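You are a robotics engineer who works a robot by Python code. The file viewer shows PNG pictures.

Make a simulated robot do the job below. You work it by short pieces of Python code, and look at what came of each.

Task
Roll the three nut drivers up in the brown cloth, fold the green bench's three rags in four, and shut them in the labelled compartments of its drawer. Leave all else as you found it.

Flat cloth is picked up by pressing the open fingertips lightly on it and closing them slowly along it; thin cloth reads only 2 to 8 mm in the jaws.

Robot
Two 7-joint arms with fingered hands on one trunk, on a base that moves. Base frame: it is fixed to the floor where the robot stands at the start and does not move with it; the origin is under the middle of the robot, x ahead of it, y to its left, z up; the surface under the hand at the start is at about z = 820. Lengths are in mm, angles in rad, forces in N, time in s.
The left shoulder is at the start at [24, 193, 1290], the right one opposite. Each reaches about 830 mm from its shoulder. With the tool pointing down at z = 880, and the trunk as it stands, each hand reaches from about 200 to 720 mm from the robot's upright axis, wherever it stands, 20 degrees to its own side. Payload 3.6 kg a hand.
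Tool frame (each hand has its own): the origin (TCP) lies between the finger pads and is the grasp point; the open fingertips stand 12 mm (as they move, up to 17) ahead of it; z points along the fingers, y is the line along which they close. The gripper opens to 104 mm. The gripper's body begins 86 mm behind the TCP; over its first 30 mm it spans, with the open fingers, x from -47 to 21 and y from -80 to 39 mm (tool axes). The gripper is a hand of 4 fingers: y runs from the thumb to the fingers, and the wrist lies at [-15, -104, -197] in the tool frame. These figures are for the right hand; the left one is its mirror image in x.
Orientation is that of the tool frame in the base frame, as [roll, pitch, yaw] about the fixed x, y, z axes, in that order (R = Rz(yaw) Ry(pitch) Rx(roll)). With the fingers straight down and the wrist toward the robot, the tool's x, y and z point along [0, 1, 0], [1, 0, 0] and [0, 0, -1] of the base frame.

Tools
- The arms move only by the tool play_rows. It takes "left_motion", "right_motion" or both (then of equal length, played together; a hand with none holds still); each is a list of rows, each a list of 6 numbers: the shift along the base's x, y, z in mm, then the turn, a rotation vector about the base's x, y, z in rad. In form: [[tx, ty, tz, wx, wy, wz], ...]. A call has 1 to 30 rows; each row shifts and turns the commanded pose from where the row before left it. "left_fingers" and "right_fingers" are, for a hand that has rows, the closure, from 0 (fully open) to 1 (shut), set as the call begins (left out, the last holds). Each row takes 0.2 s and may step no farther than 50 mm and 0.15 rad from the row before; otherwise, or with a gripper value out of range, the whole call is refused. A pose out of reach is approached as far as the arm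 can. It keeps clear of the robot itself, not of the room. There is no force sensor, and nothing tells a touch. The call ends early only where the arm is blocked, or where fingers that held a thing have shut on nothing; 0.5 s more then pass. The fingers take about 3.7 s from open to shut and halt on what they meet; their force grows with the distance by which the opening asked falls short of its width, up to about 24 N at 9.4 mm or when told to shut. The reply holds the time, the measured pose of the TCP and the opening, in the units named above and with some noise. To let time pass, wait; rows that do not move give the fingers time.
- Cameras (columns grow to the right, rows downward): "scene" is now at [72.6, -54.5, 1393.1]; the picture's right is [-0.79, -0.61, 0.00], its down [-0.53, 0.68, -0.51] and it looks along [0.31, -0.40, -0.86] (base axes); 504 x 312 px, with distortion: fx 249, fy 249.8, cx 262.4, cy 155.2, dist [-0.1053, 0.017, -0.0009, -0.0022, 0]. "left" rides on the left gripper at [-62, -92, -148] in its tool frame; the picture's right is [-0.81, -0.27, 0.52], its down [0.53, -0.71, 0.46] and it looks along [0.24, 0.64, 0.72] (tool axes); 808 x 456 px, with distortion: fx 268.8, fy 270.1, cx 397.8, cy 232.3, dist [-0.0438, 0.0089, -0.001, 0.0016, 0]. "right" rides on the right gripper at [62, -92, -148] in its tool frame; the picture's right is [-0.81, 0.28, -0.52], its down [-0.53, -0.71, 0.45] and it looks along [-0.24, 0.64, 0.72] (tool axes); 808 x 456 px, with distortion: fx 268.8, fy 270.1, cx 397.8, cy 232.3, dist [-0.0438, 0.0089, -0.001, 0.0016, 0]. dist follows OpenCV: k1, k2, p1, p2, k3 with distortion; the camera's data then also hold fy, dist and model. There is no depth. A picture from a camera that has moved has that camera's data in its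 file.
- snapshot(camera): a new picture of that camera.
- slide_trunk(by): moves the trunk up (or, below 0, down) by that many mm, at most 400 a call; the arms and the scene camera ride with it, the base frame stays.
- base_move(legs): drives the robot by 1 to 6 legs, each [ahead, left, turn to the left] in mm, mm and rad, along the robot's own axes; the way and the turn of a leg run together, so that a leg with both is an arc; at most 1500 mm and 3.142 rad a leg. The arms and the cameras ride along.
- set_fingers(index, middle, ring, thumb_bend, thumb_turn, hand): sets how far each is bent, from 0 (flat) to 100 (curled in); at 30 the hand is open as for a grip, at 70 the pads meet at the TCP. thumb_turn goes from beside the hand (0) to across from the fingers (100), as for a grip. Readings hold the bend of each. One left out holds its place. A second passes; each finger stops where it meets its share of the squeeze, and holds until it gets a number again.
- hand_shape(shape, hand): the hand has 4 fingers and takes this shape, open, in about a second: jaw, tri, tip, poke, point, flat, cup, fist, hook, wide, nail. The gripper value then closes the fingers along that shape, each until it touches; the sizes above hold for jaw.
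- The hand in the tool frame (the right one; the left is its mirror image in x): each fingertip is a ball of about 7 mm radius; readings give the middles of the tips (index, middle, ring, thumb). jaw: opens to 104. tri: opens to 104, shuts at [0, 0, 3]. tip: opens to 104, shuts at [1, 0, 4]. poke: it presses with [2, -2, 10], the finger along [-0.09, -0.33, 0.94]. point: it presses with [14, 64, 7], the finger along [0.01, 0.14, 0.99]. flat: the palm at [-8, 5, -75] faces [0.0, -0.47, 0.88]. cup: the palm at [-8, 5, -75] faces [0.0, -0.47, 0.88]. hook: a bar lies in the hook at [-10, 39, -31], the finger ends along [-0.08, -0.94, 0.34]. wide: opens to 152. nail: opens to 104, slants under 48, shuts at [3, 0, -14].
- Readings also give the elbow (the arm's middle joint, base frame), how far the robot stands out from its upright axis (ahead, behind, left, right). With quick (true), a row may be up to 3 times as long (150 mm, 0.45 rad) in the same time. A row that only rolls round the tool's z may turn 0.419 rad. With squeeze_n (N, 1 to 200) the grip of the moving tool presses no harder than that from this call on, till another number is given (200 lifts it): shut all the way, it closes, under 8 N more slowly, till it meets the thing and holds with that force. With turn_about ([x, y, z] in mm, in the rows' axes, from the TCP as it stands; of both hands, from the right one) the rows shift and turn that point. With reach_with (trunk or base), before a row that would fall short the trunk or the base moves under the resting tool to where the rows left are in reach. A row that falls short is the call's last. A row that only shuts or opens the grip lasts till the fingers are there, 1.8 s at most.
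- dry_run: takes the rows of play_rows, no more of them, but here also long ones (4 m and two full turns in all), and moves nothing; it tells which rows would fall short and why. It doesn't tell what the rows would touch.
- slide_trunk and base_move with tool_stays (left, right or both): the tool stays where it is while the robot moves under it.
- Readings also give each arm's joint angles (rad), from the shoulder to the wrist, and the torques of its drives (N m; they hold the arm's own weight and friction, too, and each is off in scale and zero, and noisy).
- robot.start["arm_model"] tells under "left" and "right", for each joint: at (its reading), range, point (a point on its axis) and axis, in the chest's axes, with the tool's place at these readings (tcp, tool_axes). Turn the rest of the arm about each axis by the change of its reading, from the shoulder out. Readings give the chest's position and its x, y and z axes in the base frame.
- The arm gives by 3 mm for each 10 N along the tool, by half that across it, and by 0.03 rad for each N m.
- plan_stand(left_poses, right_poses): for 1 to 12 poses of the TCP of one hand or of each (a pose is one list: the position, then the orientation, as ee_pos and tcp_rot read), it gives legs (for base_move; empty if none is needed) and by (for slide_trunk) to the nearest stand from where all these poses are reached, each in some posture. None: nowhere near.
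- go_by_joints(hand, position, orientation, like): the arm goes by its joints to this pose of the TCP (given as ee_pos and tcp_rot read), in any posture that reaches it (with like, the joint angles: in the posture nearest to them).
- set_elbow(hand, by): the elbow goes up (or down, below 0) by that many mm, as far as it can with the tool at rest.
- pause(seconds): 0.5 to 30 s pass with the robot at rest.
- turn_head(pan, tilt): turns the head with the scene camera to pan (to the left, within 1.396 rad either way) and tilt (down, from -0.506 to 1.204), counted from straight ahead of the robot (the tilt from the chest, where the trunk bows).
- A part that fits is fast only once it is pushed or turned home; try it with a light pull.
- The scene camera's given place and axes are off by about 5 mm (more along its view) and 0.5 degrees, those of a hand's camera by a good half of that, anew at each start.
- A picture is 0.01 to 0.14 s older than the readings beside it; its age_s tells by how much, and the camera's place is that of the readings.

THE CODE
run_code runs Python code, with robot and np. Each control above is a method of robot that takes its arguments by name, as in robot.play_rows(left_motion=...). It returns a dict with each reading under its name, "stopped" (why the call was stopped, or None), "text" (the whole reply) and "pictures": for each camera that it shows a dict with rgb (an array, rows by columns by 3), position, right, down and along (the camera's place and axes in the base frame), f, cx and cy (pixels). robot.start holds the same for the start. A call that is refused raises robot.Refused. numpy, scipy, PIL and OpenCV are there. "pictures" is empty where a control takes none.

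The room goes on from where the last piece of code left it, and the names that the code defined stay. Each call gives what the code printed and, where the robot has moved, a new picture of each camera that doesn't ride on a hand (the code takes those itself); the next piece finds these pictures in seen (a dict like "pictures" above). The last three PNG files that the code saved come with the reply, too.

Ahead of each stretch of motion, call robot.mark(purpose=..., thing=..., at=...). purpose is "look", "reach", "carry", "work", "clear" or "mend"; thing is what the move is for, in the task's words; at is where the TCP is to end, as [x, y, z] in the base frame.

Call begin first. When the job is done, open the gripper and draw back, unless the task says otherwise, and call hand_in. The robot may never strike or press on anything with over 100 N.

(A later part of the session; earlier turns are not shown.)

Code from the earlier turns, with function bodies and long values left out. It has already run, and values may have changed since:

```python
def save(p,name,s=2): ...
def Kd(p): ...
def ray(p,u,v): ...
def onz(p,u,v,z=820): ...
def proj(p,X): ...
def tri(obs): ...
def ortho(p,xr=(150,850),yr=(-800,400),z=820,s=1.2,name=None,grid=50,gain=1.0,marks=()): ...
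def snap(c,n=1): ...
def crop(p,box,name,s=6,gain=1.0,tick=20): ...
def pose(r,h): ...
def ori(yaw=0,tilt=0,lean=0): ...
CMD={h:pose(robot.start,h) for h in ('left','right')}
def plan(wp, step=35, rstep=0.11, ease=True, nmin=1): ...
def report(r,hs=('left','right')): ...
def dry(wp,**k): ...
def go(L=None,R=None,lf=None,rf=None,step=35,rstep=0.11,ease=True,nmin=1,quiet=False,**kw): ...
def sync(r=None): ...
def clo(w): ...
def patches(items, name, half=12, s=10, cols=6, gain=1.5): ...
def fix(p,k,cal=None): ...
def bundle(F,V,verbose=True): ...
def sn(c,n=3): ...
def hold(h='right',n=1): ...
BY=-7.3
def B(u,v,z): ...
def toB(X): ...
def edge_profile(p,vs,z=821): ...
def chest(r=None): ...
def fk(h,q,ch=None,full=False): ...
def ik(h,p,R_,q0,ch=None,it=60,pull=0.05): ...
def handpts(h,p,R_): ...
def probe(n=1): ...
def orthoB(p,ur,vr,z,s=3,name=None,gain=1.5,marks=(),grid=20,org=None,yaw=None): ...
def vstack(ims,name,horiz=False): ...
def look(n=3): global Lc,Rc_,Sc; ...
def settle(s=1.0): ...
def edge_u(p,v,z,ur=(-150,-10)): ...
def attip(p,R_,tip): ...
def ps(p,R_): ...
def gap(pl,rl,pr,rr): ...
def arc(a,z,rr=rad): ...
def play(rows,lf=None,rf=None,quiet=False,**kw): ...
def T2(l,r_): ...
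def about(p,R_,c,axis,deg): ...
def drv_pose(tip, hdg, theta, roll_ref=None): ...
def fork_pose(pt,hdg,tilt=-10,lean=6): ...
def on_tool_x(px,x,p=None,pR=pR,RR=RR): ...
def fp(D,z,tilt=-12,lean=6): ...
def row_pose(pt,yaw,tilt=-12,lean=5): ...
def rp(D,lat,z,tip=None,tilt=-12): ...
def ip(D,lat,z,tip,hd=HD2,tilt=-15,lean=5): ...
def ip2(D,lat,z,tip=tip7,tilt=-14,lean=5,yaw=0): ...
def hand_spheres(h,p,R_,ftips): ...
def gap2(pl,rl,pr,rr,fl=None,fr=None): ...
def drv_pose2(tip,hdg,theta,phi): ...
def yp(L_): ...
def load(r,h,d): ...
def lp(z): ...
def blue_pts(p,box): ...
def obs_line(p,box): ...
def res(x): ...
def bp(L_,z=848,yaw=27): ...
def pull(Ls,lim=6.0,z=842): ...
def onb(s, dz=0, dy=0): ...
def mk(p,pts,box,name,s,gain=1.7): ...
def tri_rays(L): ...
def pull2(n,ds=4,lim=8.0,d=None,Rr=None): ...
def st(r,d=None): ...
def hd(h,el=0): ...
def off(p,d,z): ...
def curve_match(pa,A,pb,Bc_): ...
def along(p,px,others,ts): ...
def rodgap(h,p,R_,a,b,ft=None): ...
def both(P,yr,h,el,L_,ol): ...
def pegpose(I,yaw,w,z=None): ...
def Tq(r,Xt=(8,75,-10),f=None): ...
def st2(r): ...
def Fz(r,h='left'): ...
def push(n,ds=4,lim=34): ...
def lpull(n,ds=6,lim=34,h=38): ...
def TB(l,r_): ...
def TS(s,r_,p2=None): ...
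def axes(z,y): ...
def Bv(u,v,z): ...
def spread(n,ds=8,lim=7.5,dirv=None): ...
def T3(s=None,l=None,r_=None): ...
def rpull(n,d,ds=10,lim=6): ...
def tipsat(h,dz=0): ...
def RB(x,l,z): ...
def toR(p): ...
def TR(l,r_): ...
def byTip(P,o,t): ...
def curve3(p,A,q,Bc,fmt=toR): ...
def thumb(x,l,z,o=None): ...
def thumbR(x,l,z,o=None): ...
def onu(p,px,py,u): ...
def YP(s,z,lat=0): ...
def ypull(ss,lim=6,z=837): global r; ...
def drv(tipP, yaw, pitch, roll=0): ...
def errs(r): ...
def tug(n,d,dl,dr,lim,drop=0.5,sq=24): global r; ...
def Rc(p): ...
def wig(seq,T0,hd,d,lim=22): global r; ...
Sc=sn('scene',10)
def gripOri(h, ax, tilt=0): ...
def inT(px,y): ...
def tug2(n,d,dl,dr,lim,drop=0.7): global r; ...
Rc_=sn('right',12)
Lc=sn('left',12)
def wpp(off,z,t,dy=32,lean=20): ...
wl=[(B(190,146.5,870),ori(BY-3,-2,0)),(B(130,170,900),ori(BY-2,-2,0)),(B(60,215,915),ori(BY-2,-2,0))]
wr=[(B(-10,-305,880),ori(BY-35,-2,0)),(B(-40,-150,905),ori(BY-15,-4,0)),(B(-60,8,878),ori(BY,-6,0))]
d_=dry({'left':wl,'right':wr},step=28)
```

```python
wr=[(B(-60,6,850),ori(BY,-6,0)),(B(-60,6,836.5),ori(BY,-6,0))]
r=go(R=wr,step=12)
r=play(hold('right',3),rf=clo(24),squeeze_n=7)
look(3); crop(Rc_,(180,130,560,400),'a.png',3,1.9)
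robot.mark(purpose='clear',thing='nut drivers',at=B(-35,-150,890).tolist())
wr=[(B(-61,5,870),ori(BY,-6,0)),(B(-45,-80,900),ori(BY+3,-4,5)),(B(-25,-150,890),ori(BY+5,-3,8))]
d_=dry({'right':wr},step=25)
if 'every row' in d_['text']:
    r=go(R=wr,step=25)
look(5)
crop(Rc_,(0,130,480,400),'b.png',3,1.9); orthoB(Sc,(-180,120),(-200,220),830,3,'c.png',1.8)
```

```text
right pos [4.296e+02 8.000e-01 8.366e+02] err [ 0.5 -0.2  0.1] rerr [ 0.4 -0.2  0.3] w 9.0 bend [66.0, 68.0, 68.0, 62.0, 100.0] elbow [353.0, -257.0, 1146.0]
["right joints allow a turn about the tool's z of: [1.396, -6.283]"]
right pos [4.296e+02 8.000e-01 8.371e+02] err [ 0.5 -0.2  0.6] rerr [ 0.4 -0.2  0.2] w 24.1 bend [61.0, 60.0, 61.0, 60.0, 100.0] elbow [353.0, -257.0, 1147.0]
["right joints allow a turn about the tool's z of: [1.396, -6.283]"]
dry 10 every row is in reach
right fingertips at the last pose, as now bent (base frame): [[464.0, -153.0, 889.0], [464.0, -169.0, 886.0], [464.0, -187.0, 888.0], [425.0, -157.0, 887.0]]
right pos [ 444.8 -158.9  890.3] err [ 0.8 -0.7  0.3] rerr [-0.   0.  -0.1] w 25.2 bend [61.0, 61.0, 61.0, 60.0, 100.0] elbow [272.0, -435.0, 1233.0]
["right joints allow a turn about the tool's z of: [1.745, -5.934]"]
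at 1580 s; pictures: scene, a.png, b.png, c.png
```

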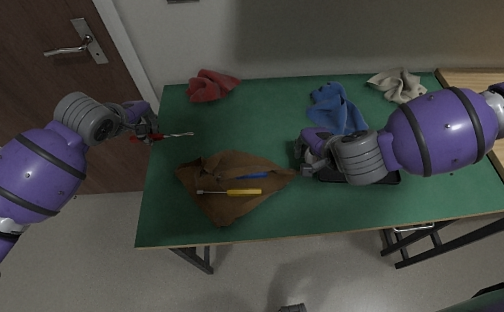

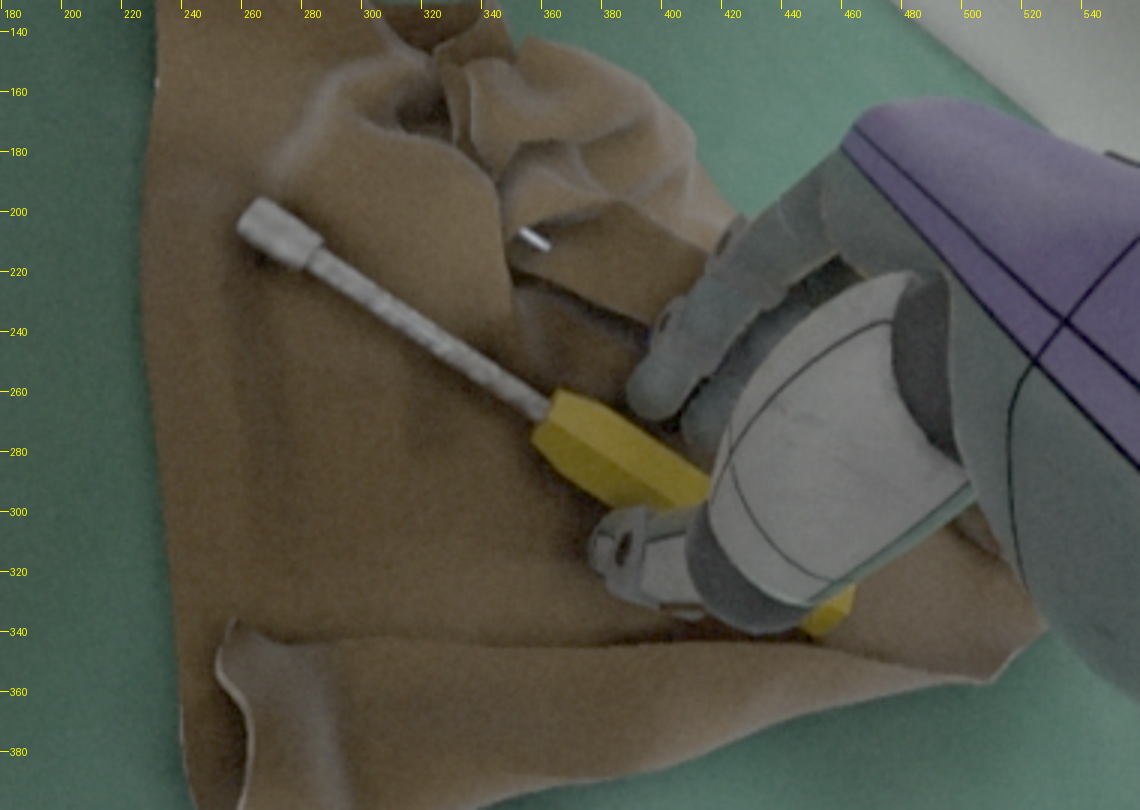

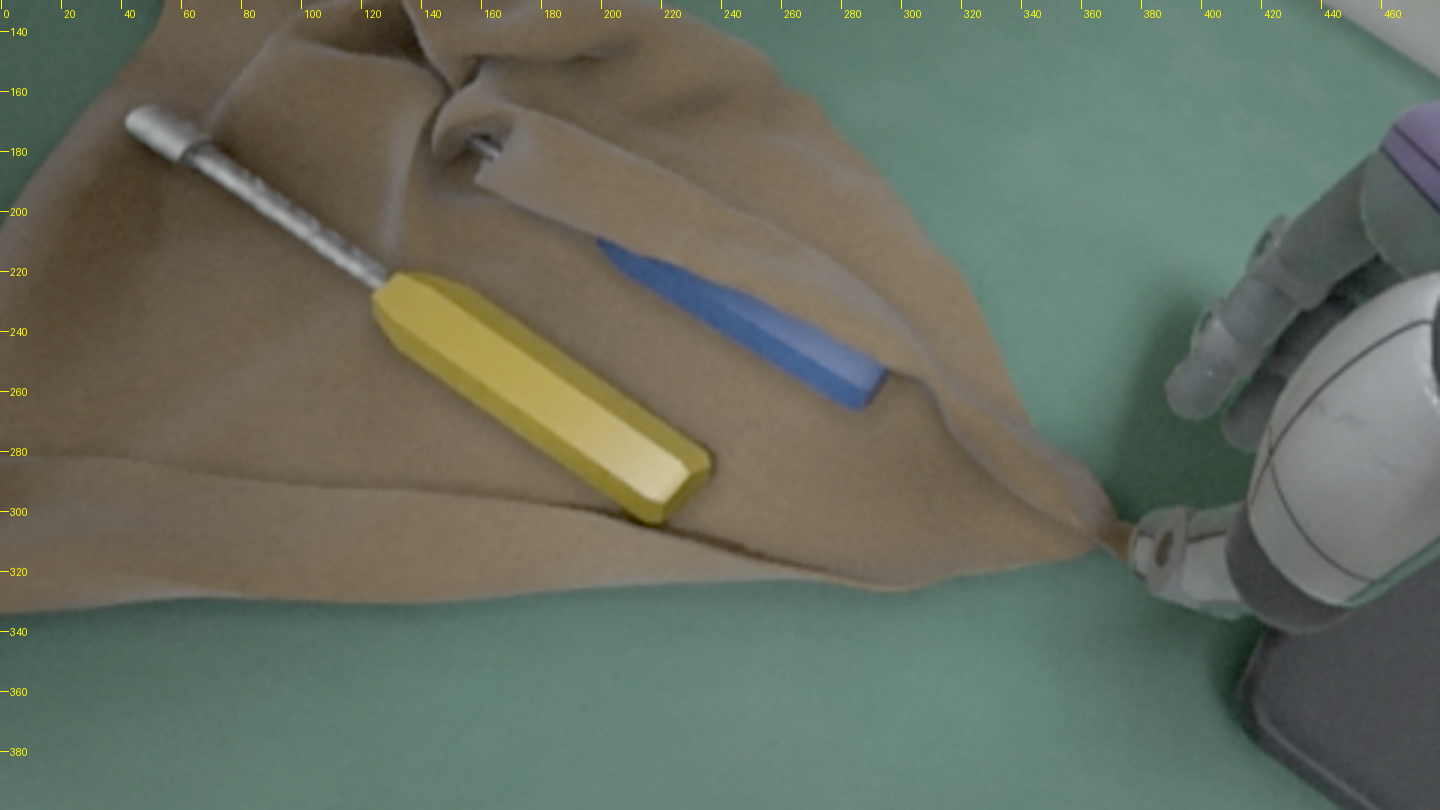

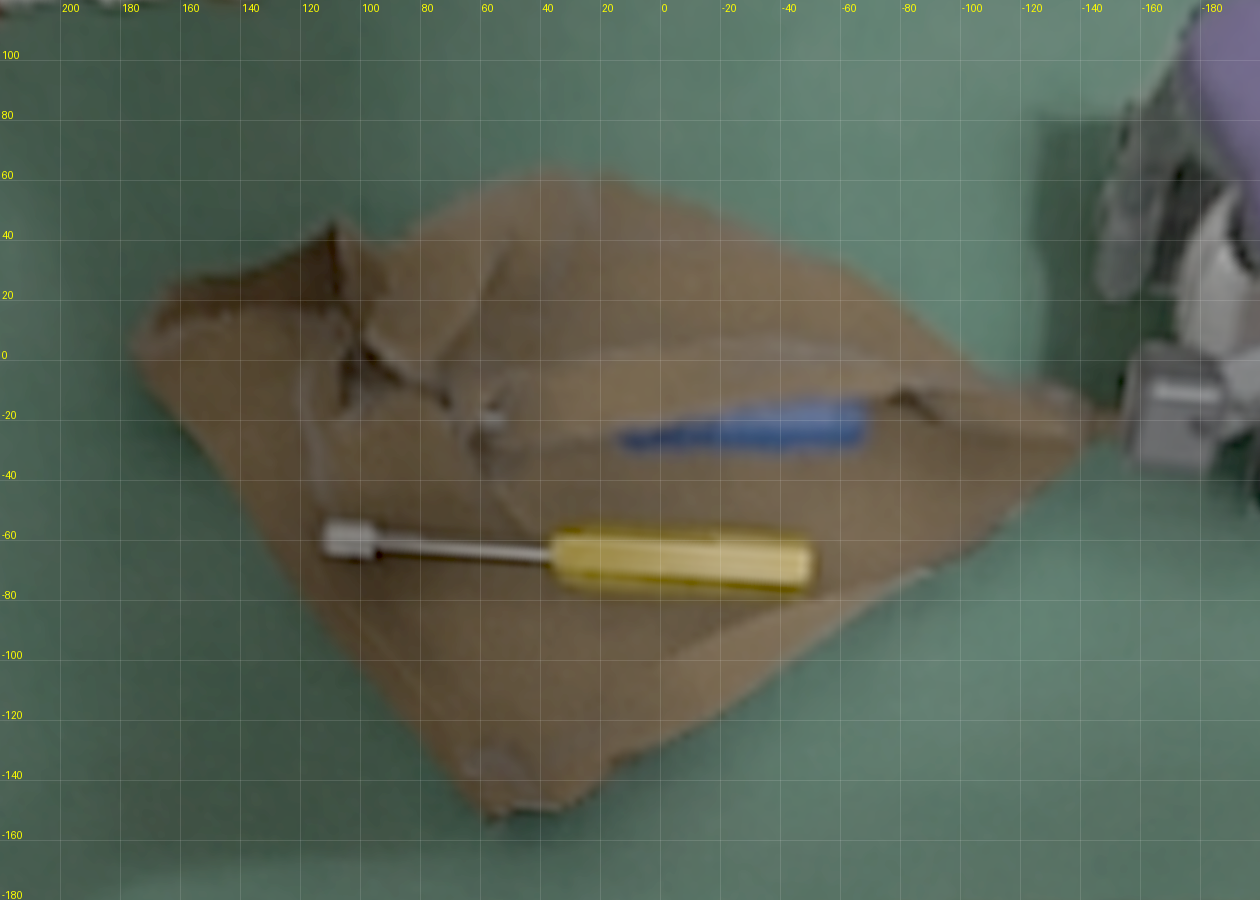

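```python
wl=[(B(0,130,900),ori(BY-3,-3,0)),(B(-40,62,872),ori(BY-3,-3,0))]
print([gap2(*a,*CMD['right']) for a in wl])
d_=dry({'left':wl},step=25)
if 'every row' in d_['text']:
    robot.mark(purpose='carry',thing='nut drivers',at=B(-40,62,846).tolist())
    r=go(L=wl,step=25)
look(5)
crop(Lc,(280,130,680,400),'a.png',3,1.9); crop(Rc_,(0,80,400,350),'b.png',3,1.9)
```

```text
[(np.float64(149.1), 28, 28), (np.float64(82.8), 28, 28)]
dry 9 every row is in reach
left fingertips at the last pose, as now bent (base frame): [[467.0, 46.0, 870.0], [470.0, 63.0, 869.0], [472.0, 79.0, 873.0], [440.0, 57.0, 868.0]]
left pos [456.  54. 873.] err [-0.1  0.   1. ] rerr [-0.1  0.1 -0. ] w 14.6 bend [67.0, 66.0, 68.0, 62.0, 100.0] elbow [187.0, 328.0, 1026.0]
["left joints allow a turn about the tool's z of: [4.189, -1.396]"]
at 1582 s; pictures: scene, a.png, b.png
```

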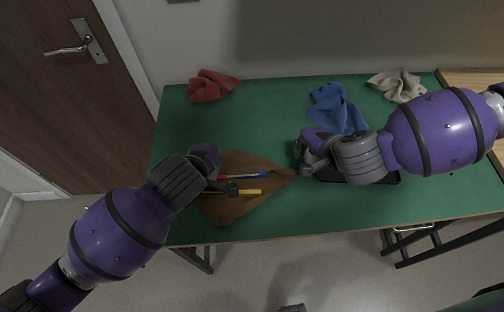

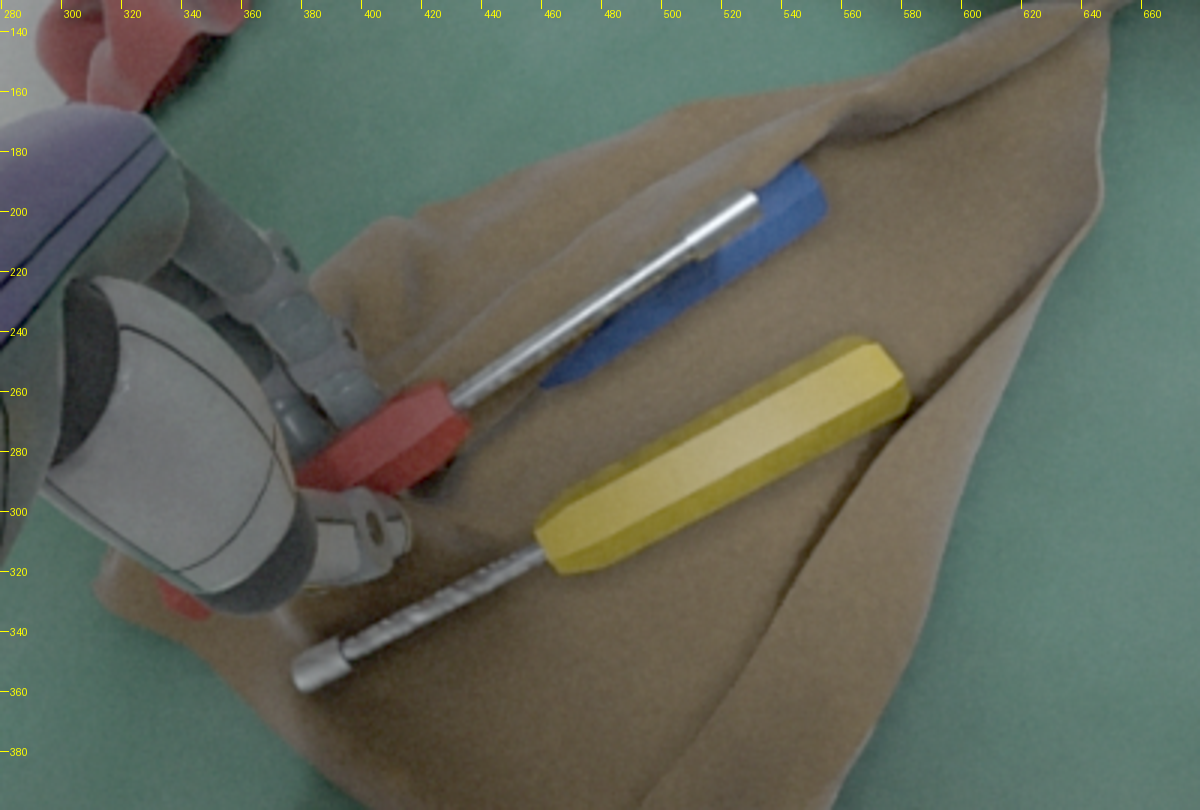

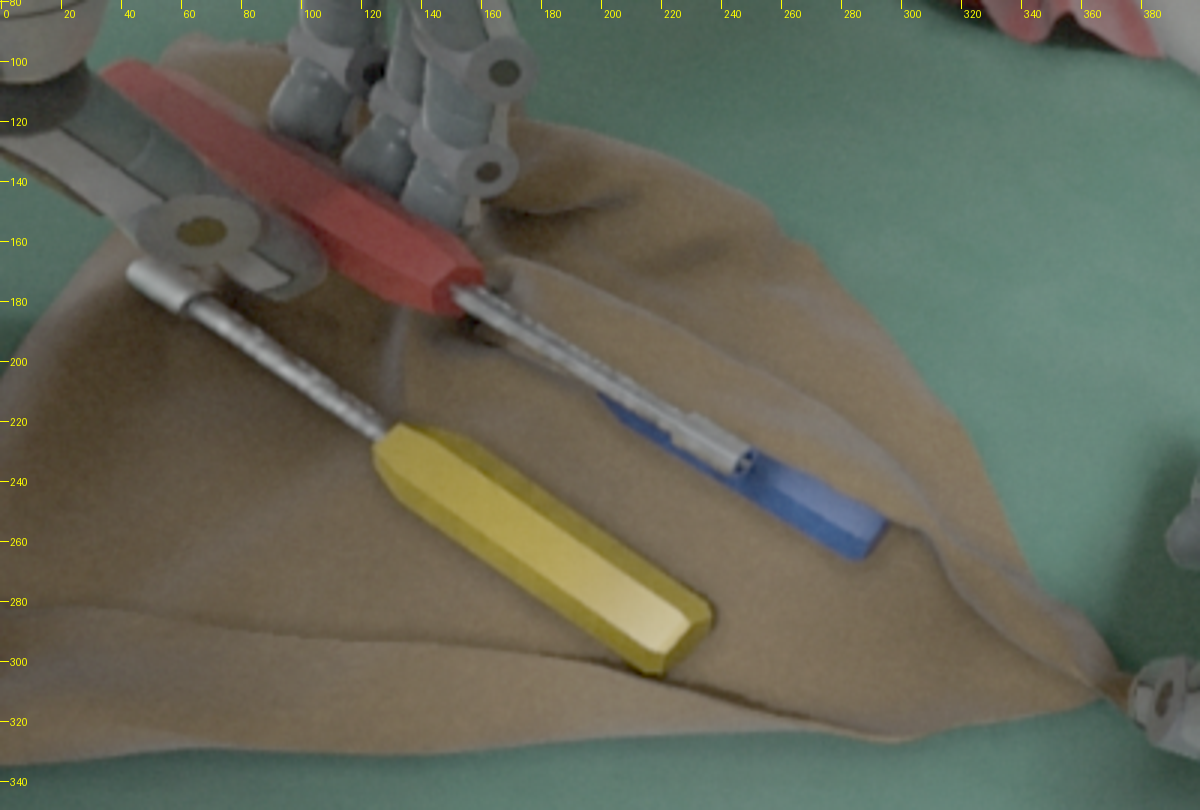

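```python
print('red tip',T3(None,(529,197),(248,233)))
print('red neck',T3(None,(430,265),(153,178)))
print('yel tip',T3(None,(378,355),(45,168)))
print('yel neck',T3(None,(460,313),(127,224)))
print('yel butt',T3(None,(576,254),(227,294)))
print('blue butt',T3(None,(551,191),(290,259)))
print('blue neck',T3(None,(459,258),(199,211)))
print('K1',T3(None,(660,129),(378,312)))
```

```text
red tip (array([-39., -43., 867.]), array([0.3, 0.3]), 105)
red neck (array([-37.,  35., 863.]), array([0.1, 0.1]), 29)
yel tip (array([-58., 114., 828.]), array([0.5, 0.5]), 70)
yel neck (array([-64.,  38., 832.]), array([0.9, 0.9]), 52)
yel butt (array([-68., -49., 827.]), array([0.8, 0.8]), 123)
blue butt (array([-19., -68., 830.]), array([0., 0.]), 138)
blue neck (array([-21.,  18., 825.]), array([0.4, 0.4]), 67)
K1 (array([ -17., -158.,  819.]), array([2.3, 2.3]), 228)
at 1582 s; pictures: none, as the robot has not moved
```

```python
r=go(L=[(B(-40,60,856),ori(BY-2,-3,0)),(B(-40,60,845),ori(BY-2,-3,0))],step=10)
r=play(hold('left',3),lf=clo(28),squeeze_n=7)
robot.mark(purpose='reach',thing='brown cloth',at=B(-135,55,835).tolist())
wl=[(B(-41,60,875),ori(BY-2,-3,0)),(B(-90,65,900),ori(BY-20,-3,0)),(B(-125,62,890),ori(BY-35,-3,0))]
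d_=dry({'left':wl},step=22)
if 'every row' in d_['text']:
    r=go(L=wl,lf=clo(46),step=22)
look(5)
crop(Lc,(280,130,680,430),'a.png',3,1.9); crop(Rc_,(0,110,400,350),'b.png',3,1.9); orthoB(Sc,(-180,120),(-200,220),830,3,'c.png',1.8)
```

```text
left pos [455.4  52.1 845.4] err [-0.4  0.1  0.4] rerr [-0.1 -0.2 -0.3] w 12.6 bend [66.0, 66.0, 68.0, 63.0, 100.0] elbow [180.0, 324.0, 1022.0]
["left joints allow a turn about the tool's z of: [4.014, -1.571]"]
left pos [455.3  52.1 845.5] err [-0.5  0.1  0.5] rerr [-0.1 -0.2 -0.2] w 29.4 bend [59.0, 58.0, 59.0, 59.0, 100.0] elbow [180.0, 324.0, 1022.0]
["left joints allow a turn about the tool's z of: [4.014, -1.571]"]
dry 8 every row is in reach
left fingertips at the last pose, as now bent (base frame): [[384.0, 46.0, 888.0], [396.0, 58.0, 888.0], [406.0, 72.0, 891.0], [355.0, 80.0, 886.0]]
left pos [372.   65.3 890.8] err [0.2 0.5 0.8] rerr [-0.1 -0.1  0. ] w 45.4 bend [52.0, 52.0, 52.0, 53.0, 100.0] elbow [166.0, 412.0, 1080.0]
["left joints allow a turn about the tool's z of: [4.712, -1.571]"]
at 1587 s; pictures: scene, a.png, b.png, c.png
```

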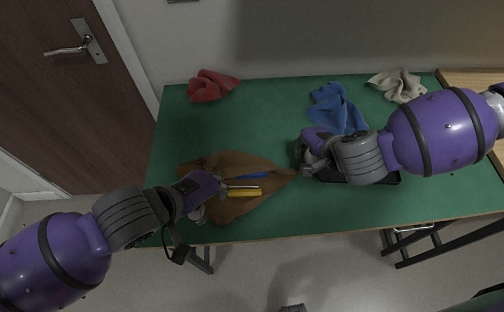

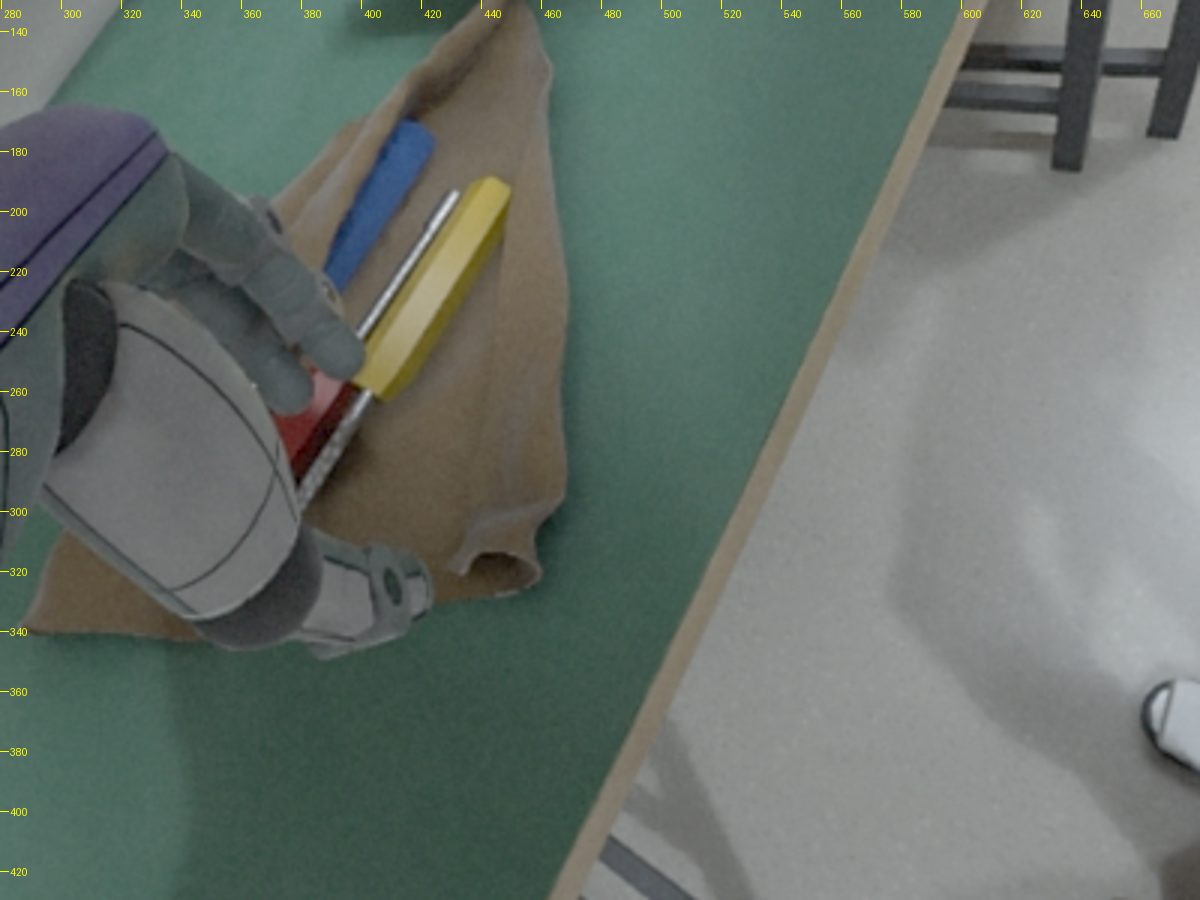

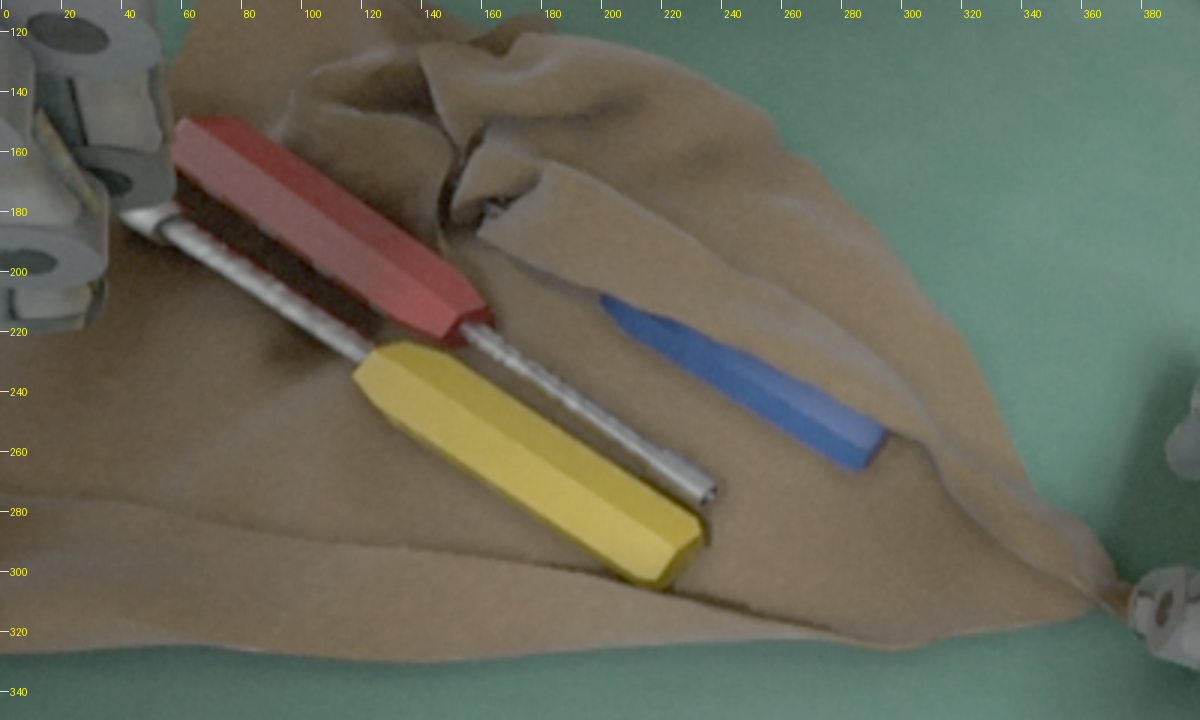

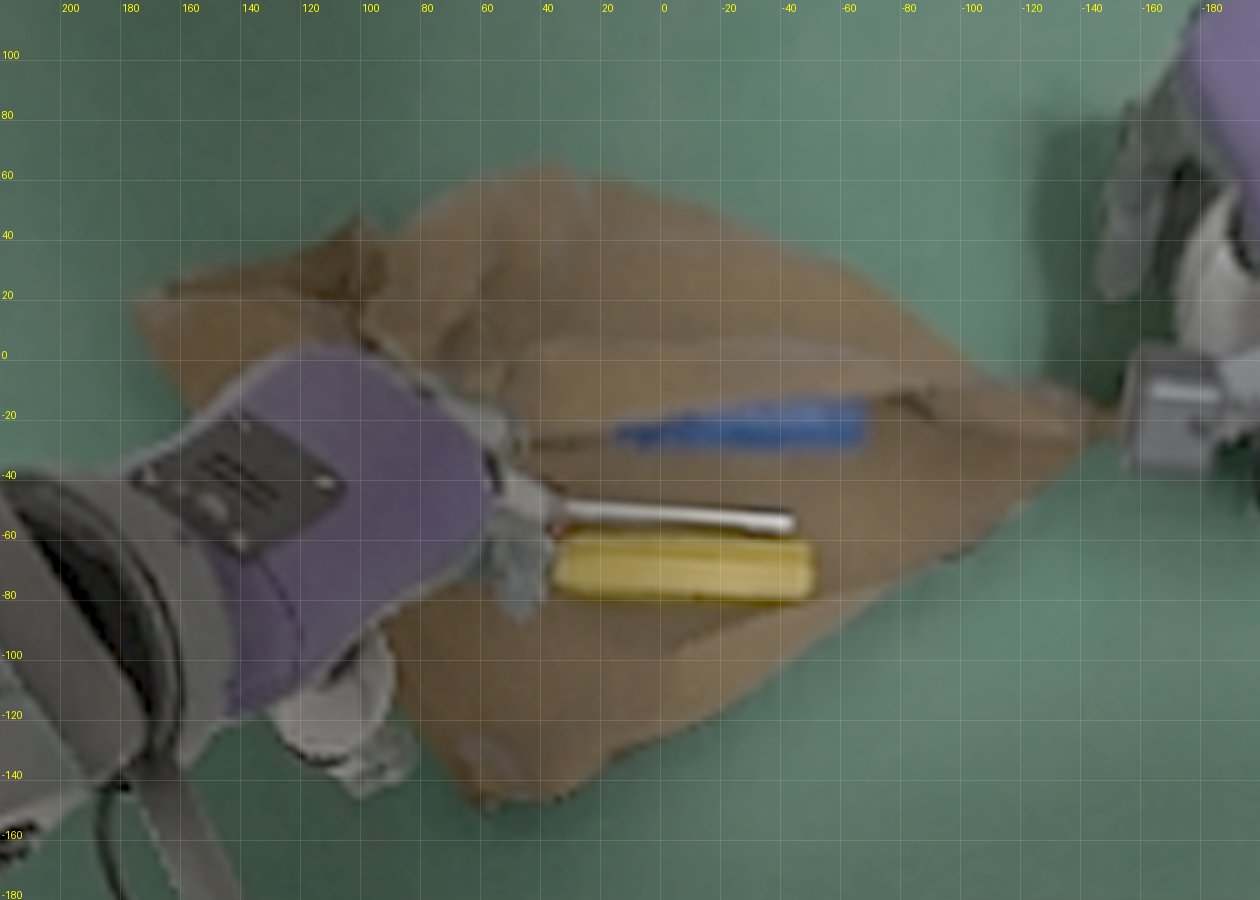

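```python
crop(Lc,(410,275,480,340),'a.png',14,2.0,10); 
uv=proj(Sc,B(-135,55,830)); print(uv)
crop(Sc,(int(uv[0])-20,int(uv[1])-18,int(uv[0])+20,int(uv[1])+14),'b.png',24,2.0,5)
for q in [(429,319),(445,313),(459,320),(450,327),(436,303),(462,297)]:
    print(q,[(toB(onz(Lc,*q,z)).round().tolist(),proj(Sc,onz(Lc,*q,z)).round(1).tolist()) for z in (822,832,842)])
```

```text
[218.13357913 219.90181434]
(429, 319) [([-122.0, 70.0, 822.0], [212.5, 216.2]), ([-128.0, 70.0, 832.0], [211.7, 217.1]), ([-134.0, 70.0, 842.0], [210.9, 218.2])]
(445, 313) [([-133.0, 59.0, 822.0], [217.2, 220.2]), ([-138.0, 59.0, 832.0], [216.2, 221.0]), ([-144.0, 59.0, 842.0], [215.3, 221.9])]
(459, 320) [([-147.0, 58.0, 822.0], [217.4, 225.9]), ([-151.0, 58.0, 832.0], [216.4, 226.6]), ([-156.0, 59.0, 842.0], [215.4, 227.4])]
(450, 327) [([-143.0, 66.0, 822.0], [213.8, 224.5]), ([-148.0, 66.0, 832.0], [212.9, 225.2]), ([-153.0, 66.0, 842.0], [212.1, 226.0])]
(436, 303) [([-120.0, 55.0, 822.0], [218.8, 215.1]), ([-126.0, 56.0, 832.0], [217.8, 216.1]), ([-132.0, 56.0, 842.0], [216.8, 217.2])]
(462, 297) [([-139.0, 40.0, 822.0], [225.0, 222.4]), ([-144.0, 41.0, 832.0], [223.9, 223.2]), ([-150.0, 42.0, 842.0], [222.6, 224.1])]
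at 1587 s; pictures: a.png, b.png
```

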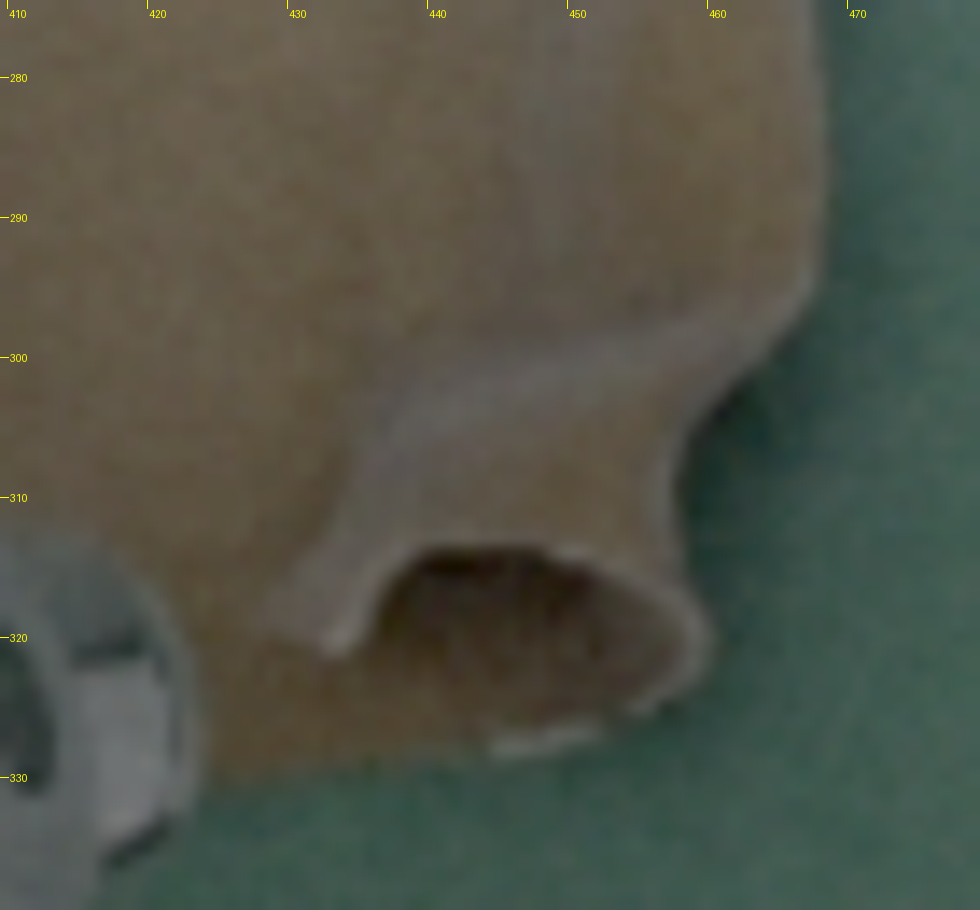

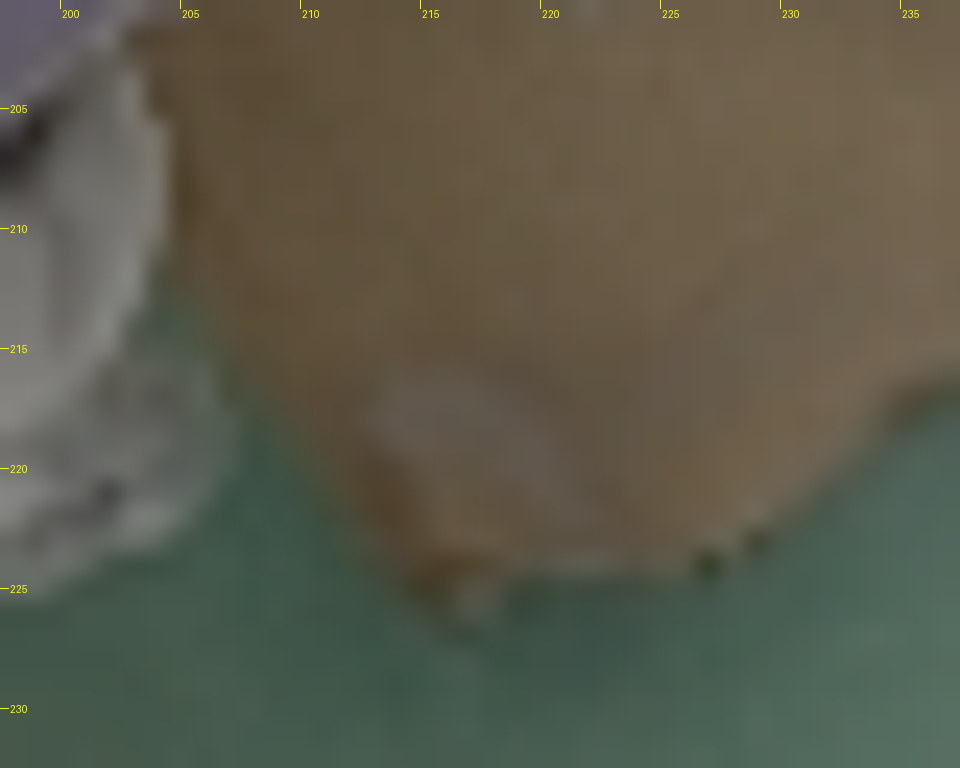

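```python
wl=[(B(-138,58,862),ori(BY-68,-2,0)),(B(-139,57,836),ori(BY-70,-2,0))]
wr=[(B(-19,-147,860),ori(BY+3,-2,6)),(B(-18,-146,833.5),ori(BY+3,-2,6))]
print([gap2(*a,*b) for a,b in zip(wl,wr)])
d_=dry({'left':wl,'right':wr},step=18)
if 'every row' in d_['text']:
    robot.mark(purpose='reach',thing='brown cloth',at=wl[-1][0].tolist())
    r=go(L=wl,R=wr,lf=clo(44),rf=clo(36),step=18)
    r=play(hold(['left','right'],3),lf=clo(17),rf=clo(16),squeeze_n=7)
look(5)
crop(Lc,(320,200,520,380),'a.png',5,1.9); crop(Rc_,(250,170,500,350),'b.png',4,1.9)
```

```text
[(np.float64(115.9), 15, 28), (np.float64(114.1), 15, 28)]
dry 8 every row is in reach
left fingertips at the last pose, as now bent (base frame): [[358.0, 31.0, 834.0], [375.0, 35.0, 833.0], [392.0, 39.0, 837.0], [351.0, 92.0, 832.0]]
right fingertips at the last pose, as now bent (base frame): [[472.0, -150.0, 832.0], [471.0, -166.0, 831.0], [470.0, -185.0, 832.0], [432.0, -154.0, 831.0]]
left pos [357.1  61.  836.8] err [-0.2 -0.6  0.8] rerr [-0.4  0.1  0.2] w 44.2 bend [53.0, 53.0, 53.0, 53.0, 100.0] elbow [205.0, 414.0, 1105.0]
right pos [ 452.6 -155.7  834.2] err [ 1.1 -0.6  0.7] rerr [ 0.2 -0.4  0.2] w 35.3 bend [56.0, 56.0, 56.0, 56.0, 100.0] elbow [289.0, -409.0, 1200.0]
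["left joints allow a turn about the tool's z of: [4.014, -2.094]", "right joints allow a turn about the tool's z of: [1.92, -5.934]"]
left pos [357.3  61.2 836.8] err [ 0.  -0.4  0.8] rerr [-0.4  0.1  0.3] w 14.0 bend [67.0, 66.0, 69.0, 64.0, 100.0] elbow [205.0, 414.0, 1105.0]
right pos [ 452.2 -155.7  834. ] err [ 0.7 -0.6  0.5] rerr [ 0.2 -0.4  0.2] w 13.4 bend [68.0, 67.0, 70.0, 65.0, 100.0] elbow [289.0, -409.0, 1200.0]
["left joints allow a turn about the tool's z of: [4.014, -2.094]", "right joints allow a turn about the tool's z of: [1.92, -5.934]"]
at 1592 s; pictures: scene, a.png, b.png
```

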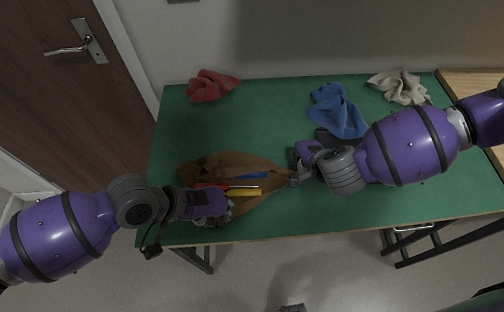

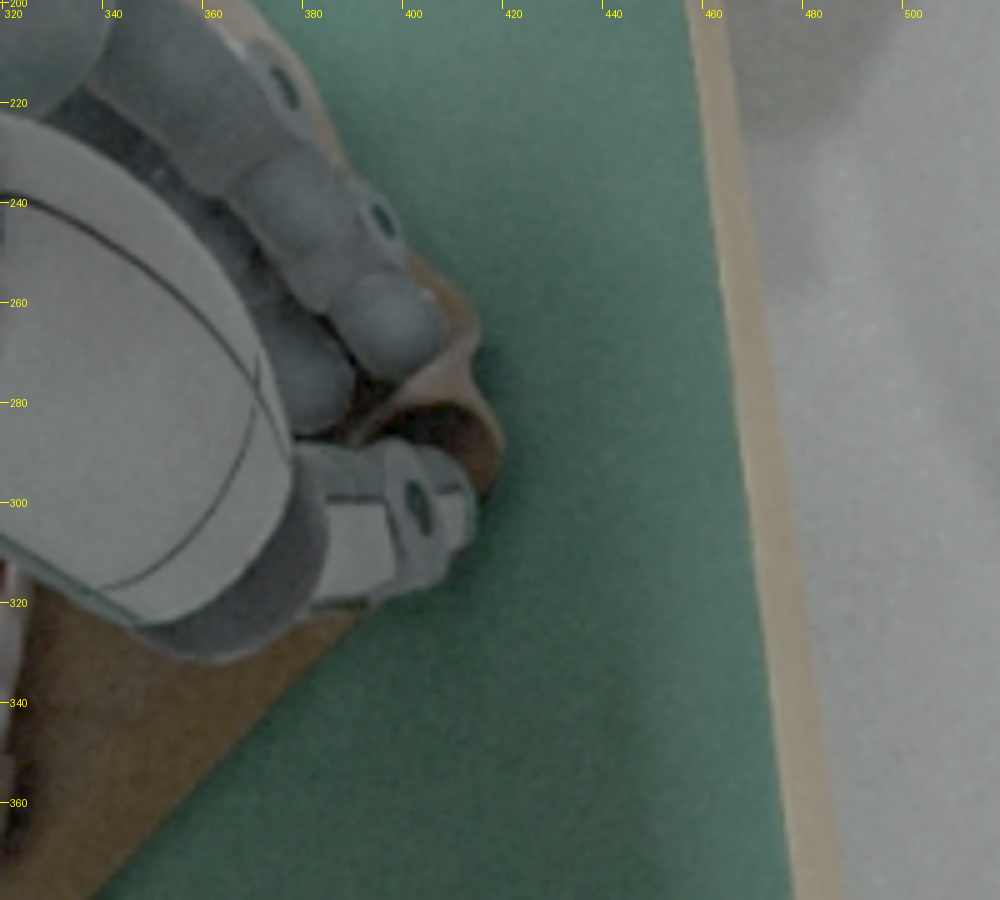

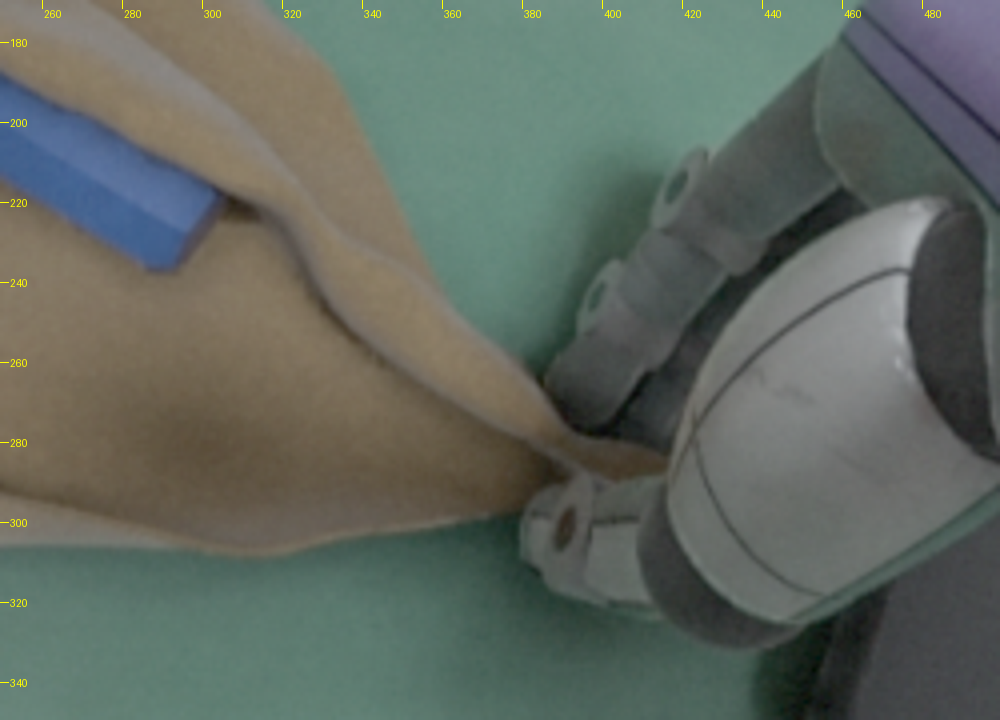

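```python
r=play(hold(['left','right'],3),lf=1.0,rf=1.0,squeeze_n=18)
wl=[(B(-140,60,868),ori(BY-68,-2,0)),(B(-115,66,908),ori(BY-62,-2,0)),(B(-78,70,932),ori(BY-55,-2,0))]
wr=[(B(-18,-146,840),ori(BY+3,-2,8)),(B(-19,-146,846),ori(BY+3,-2,10)),(B(-20,-145,850),ori(BY+3,-2,12))]
print([gap2(*a,*b) for a,b in zip(wl,wr)])
d_=dry({'left':wl,'right':wr},step=14)
if 'every row' in d_['text']:
    robot.mark(purpose='work',thing='brown cloth',at=wl[-1][0].tolist())
    r=go(L=wl,R=wr,step=14)
look(5)
crop(Lc,(280,130,620,430),'a.png',3,1.9); crop(Rc_,(80,40,440,330),'b.png',3,1.9); orthoB(Sc,(-180,120),(-200,220),830,3,'c.png',1.8)
```

```text
left pos [357.3  61.  836.9] err [ 0.  -0.6  0.9] rerr [-0.4  0.1  0.3] w 5.0 bend [69.0, 70.0, 71.0, 69.0, 100.0] elbow [205.0, 414.0, 1105.0]
right pos [ 452.1 -155.6  834. ] err [ 0.6 -0.5  0.5] rerr [ 0.2 -0.4  0.2] w 3.4 bend [69.0, 72.0, 71.0, 70.0, 100.0] elbow [289.0, -409.0, 1200.0]
["left joints allow a turn about the tool's z of: [4.014, -2.094]", "right joints allow a turn about the tool's z of: [1.92, -5.934]"]
[(np.float64(115.4), 15, 28), (np.float64(122.8), 15, 28), (np.float64(139.6), 15, 28)]
dry 11 every row is in reach
left fingertips at the last pose, as now bent (base frame): [[418.0, 56.0, 929.0], [432.0, 65.0, 931.0], [447.0, 76.0, 932.0], [417.0, 70.0, 931.0]]
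right fingertips at the last pose, as now bent (base frame): [[460.0, -147.0, 849.0], [453.0, -165.0, 848.0], [453.0, -182.0, 845.0], [448.0, -154.0, 851.0]]
left pos [419.9  66.5 932.8] err [ 0.5 -0.2  0.8] rerr [-0.3  0.4  0.1] w 1.4 bend [70.0, 70.0, 71.0, 70.0, 100.0] elbow [228.0, 418.1, 1128.0]
right pos [ 450.9 -154.3  850.3] err [ 1.3 -0.4  0.3] rerr [-0.  -0.2  0.1] w 2.8 bend [69.0, 72.0, 71.0, 70.0, 100.0] elbow [272.0, -426.0, 1207.0]
["left joints allow a turn about the tool's z of: [3.491, -1.571]", "right joints allow a turn about the tool's z of: [1.92, -5.934]"]
at 1596 s; pictures: scene, a.png, b.png, c.png
```

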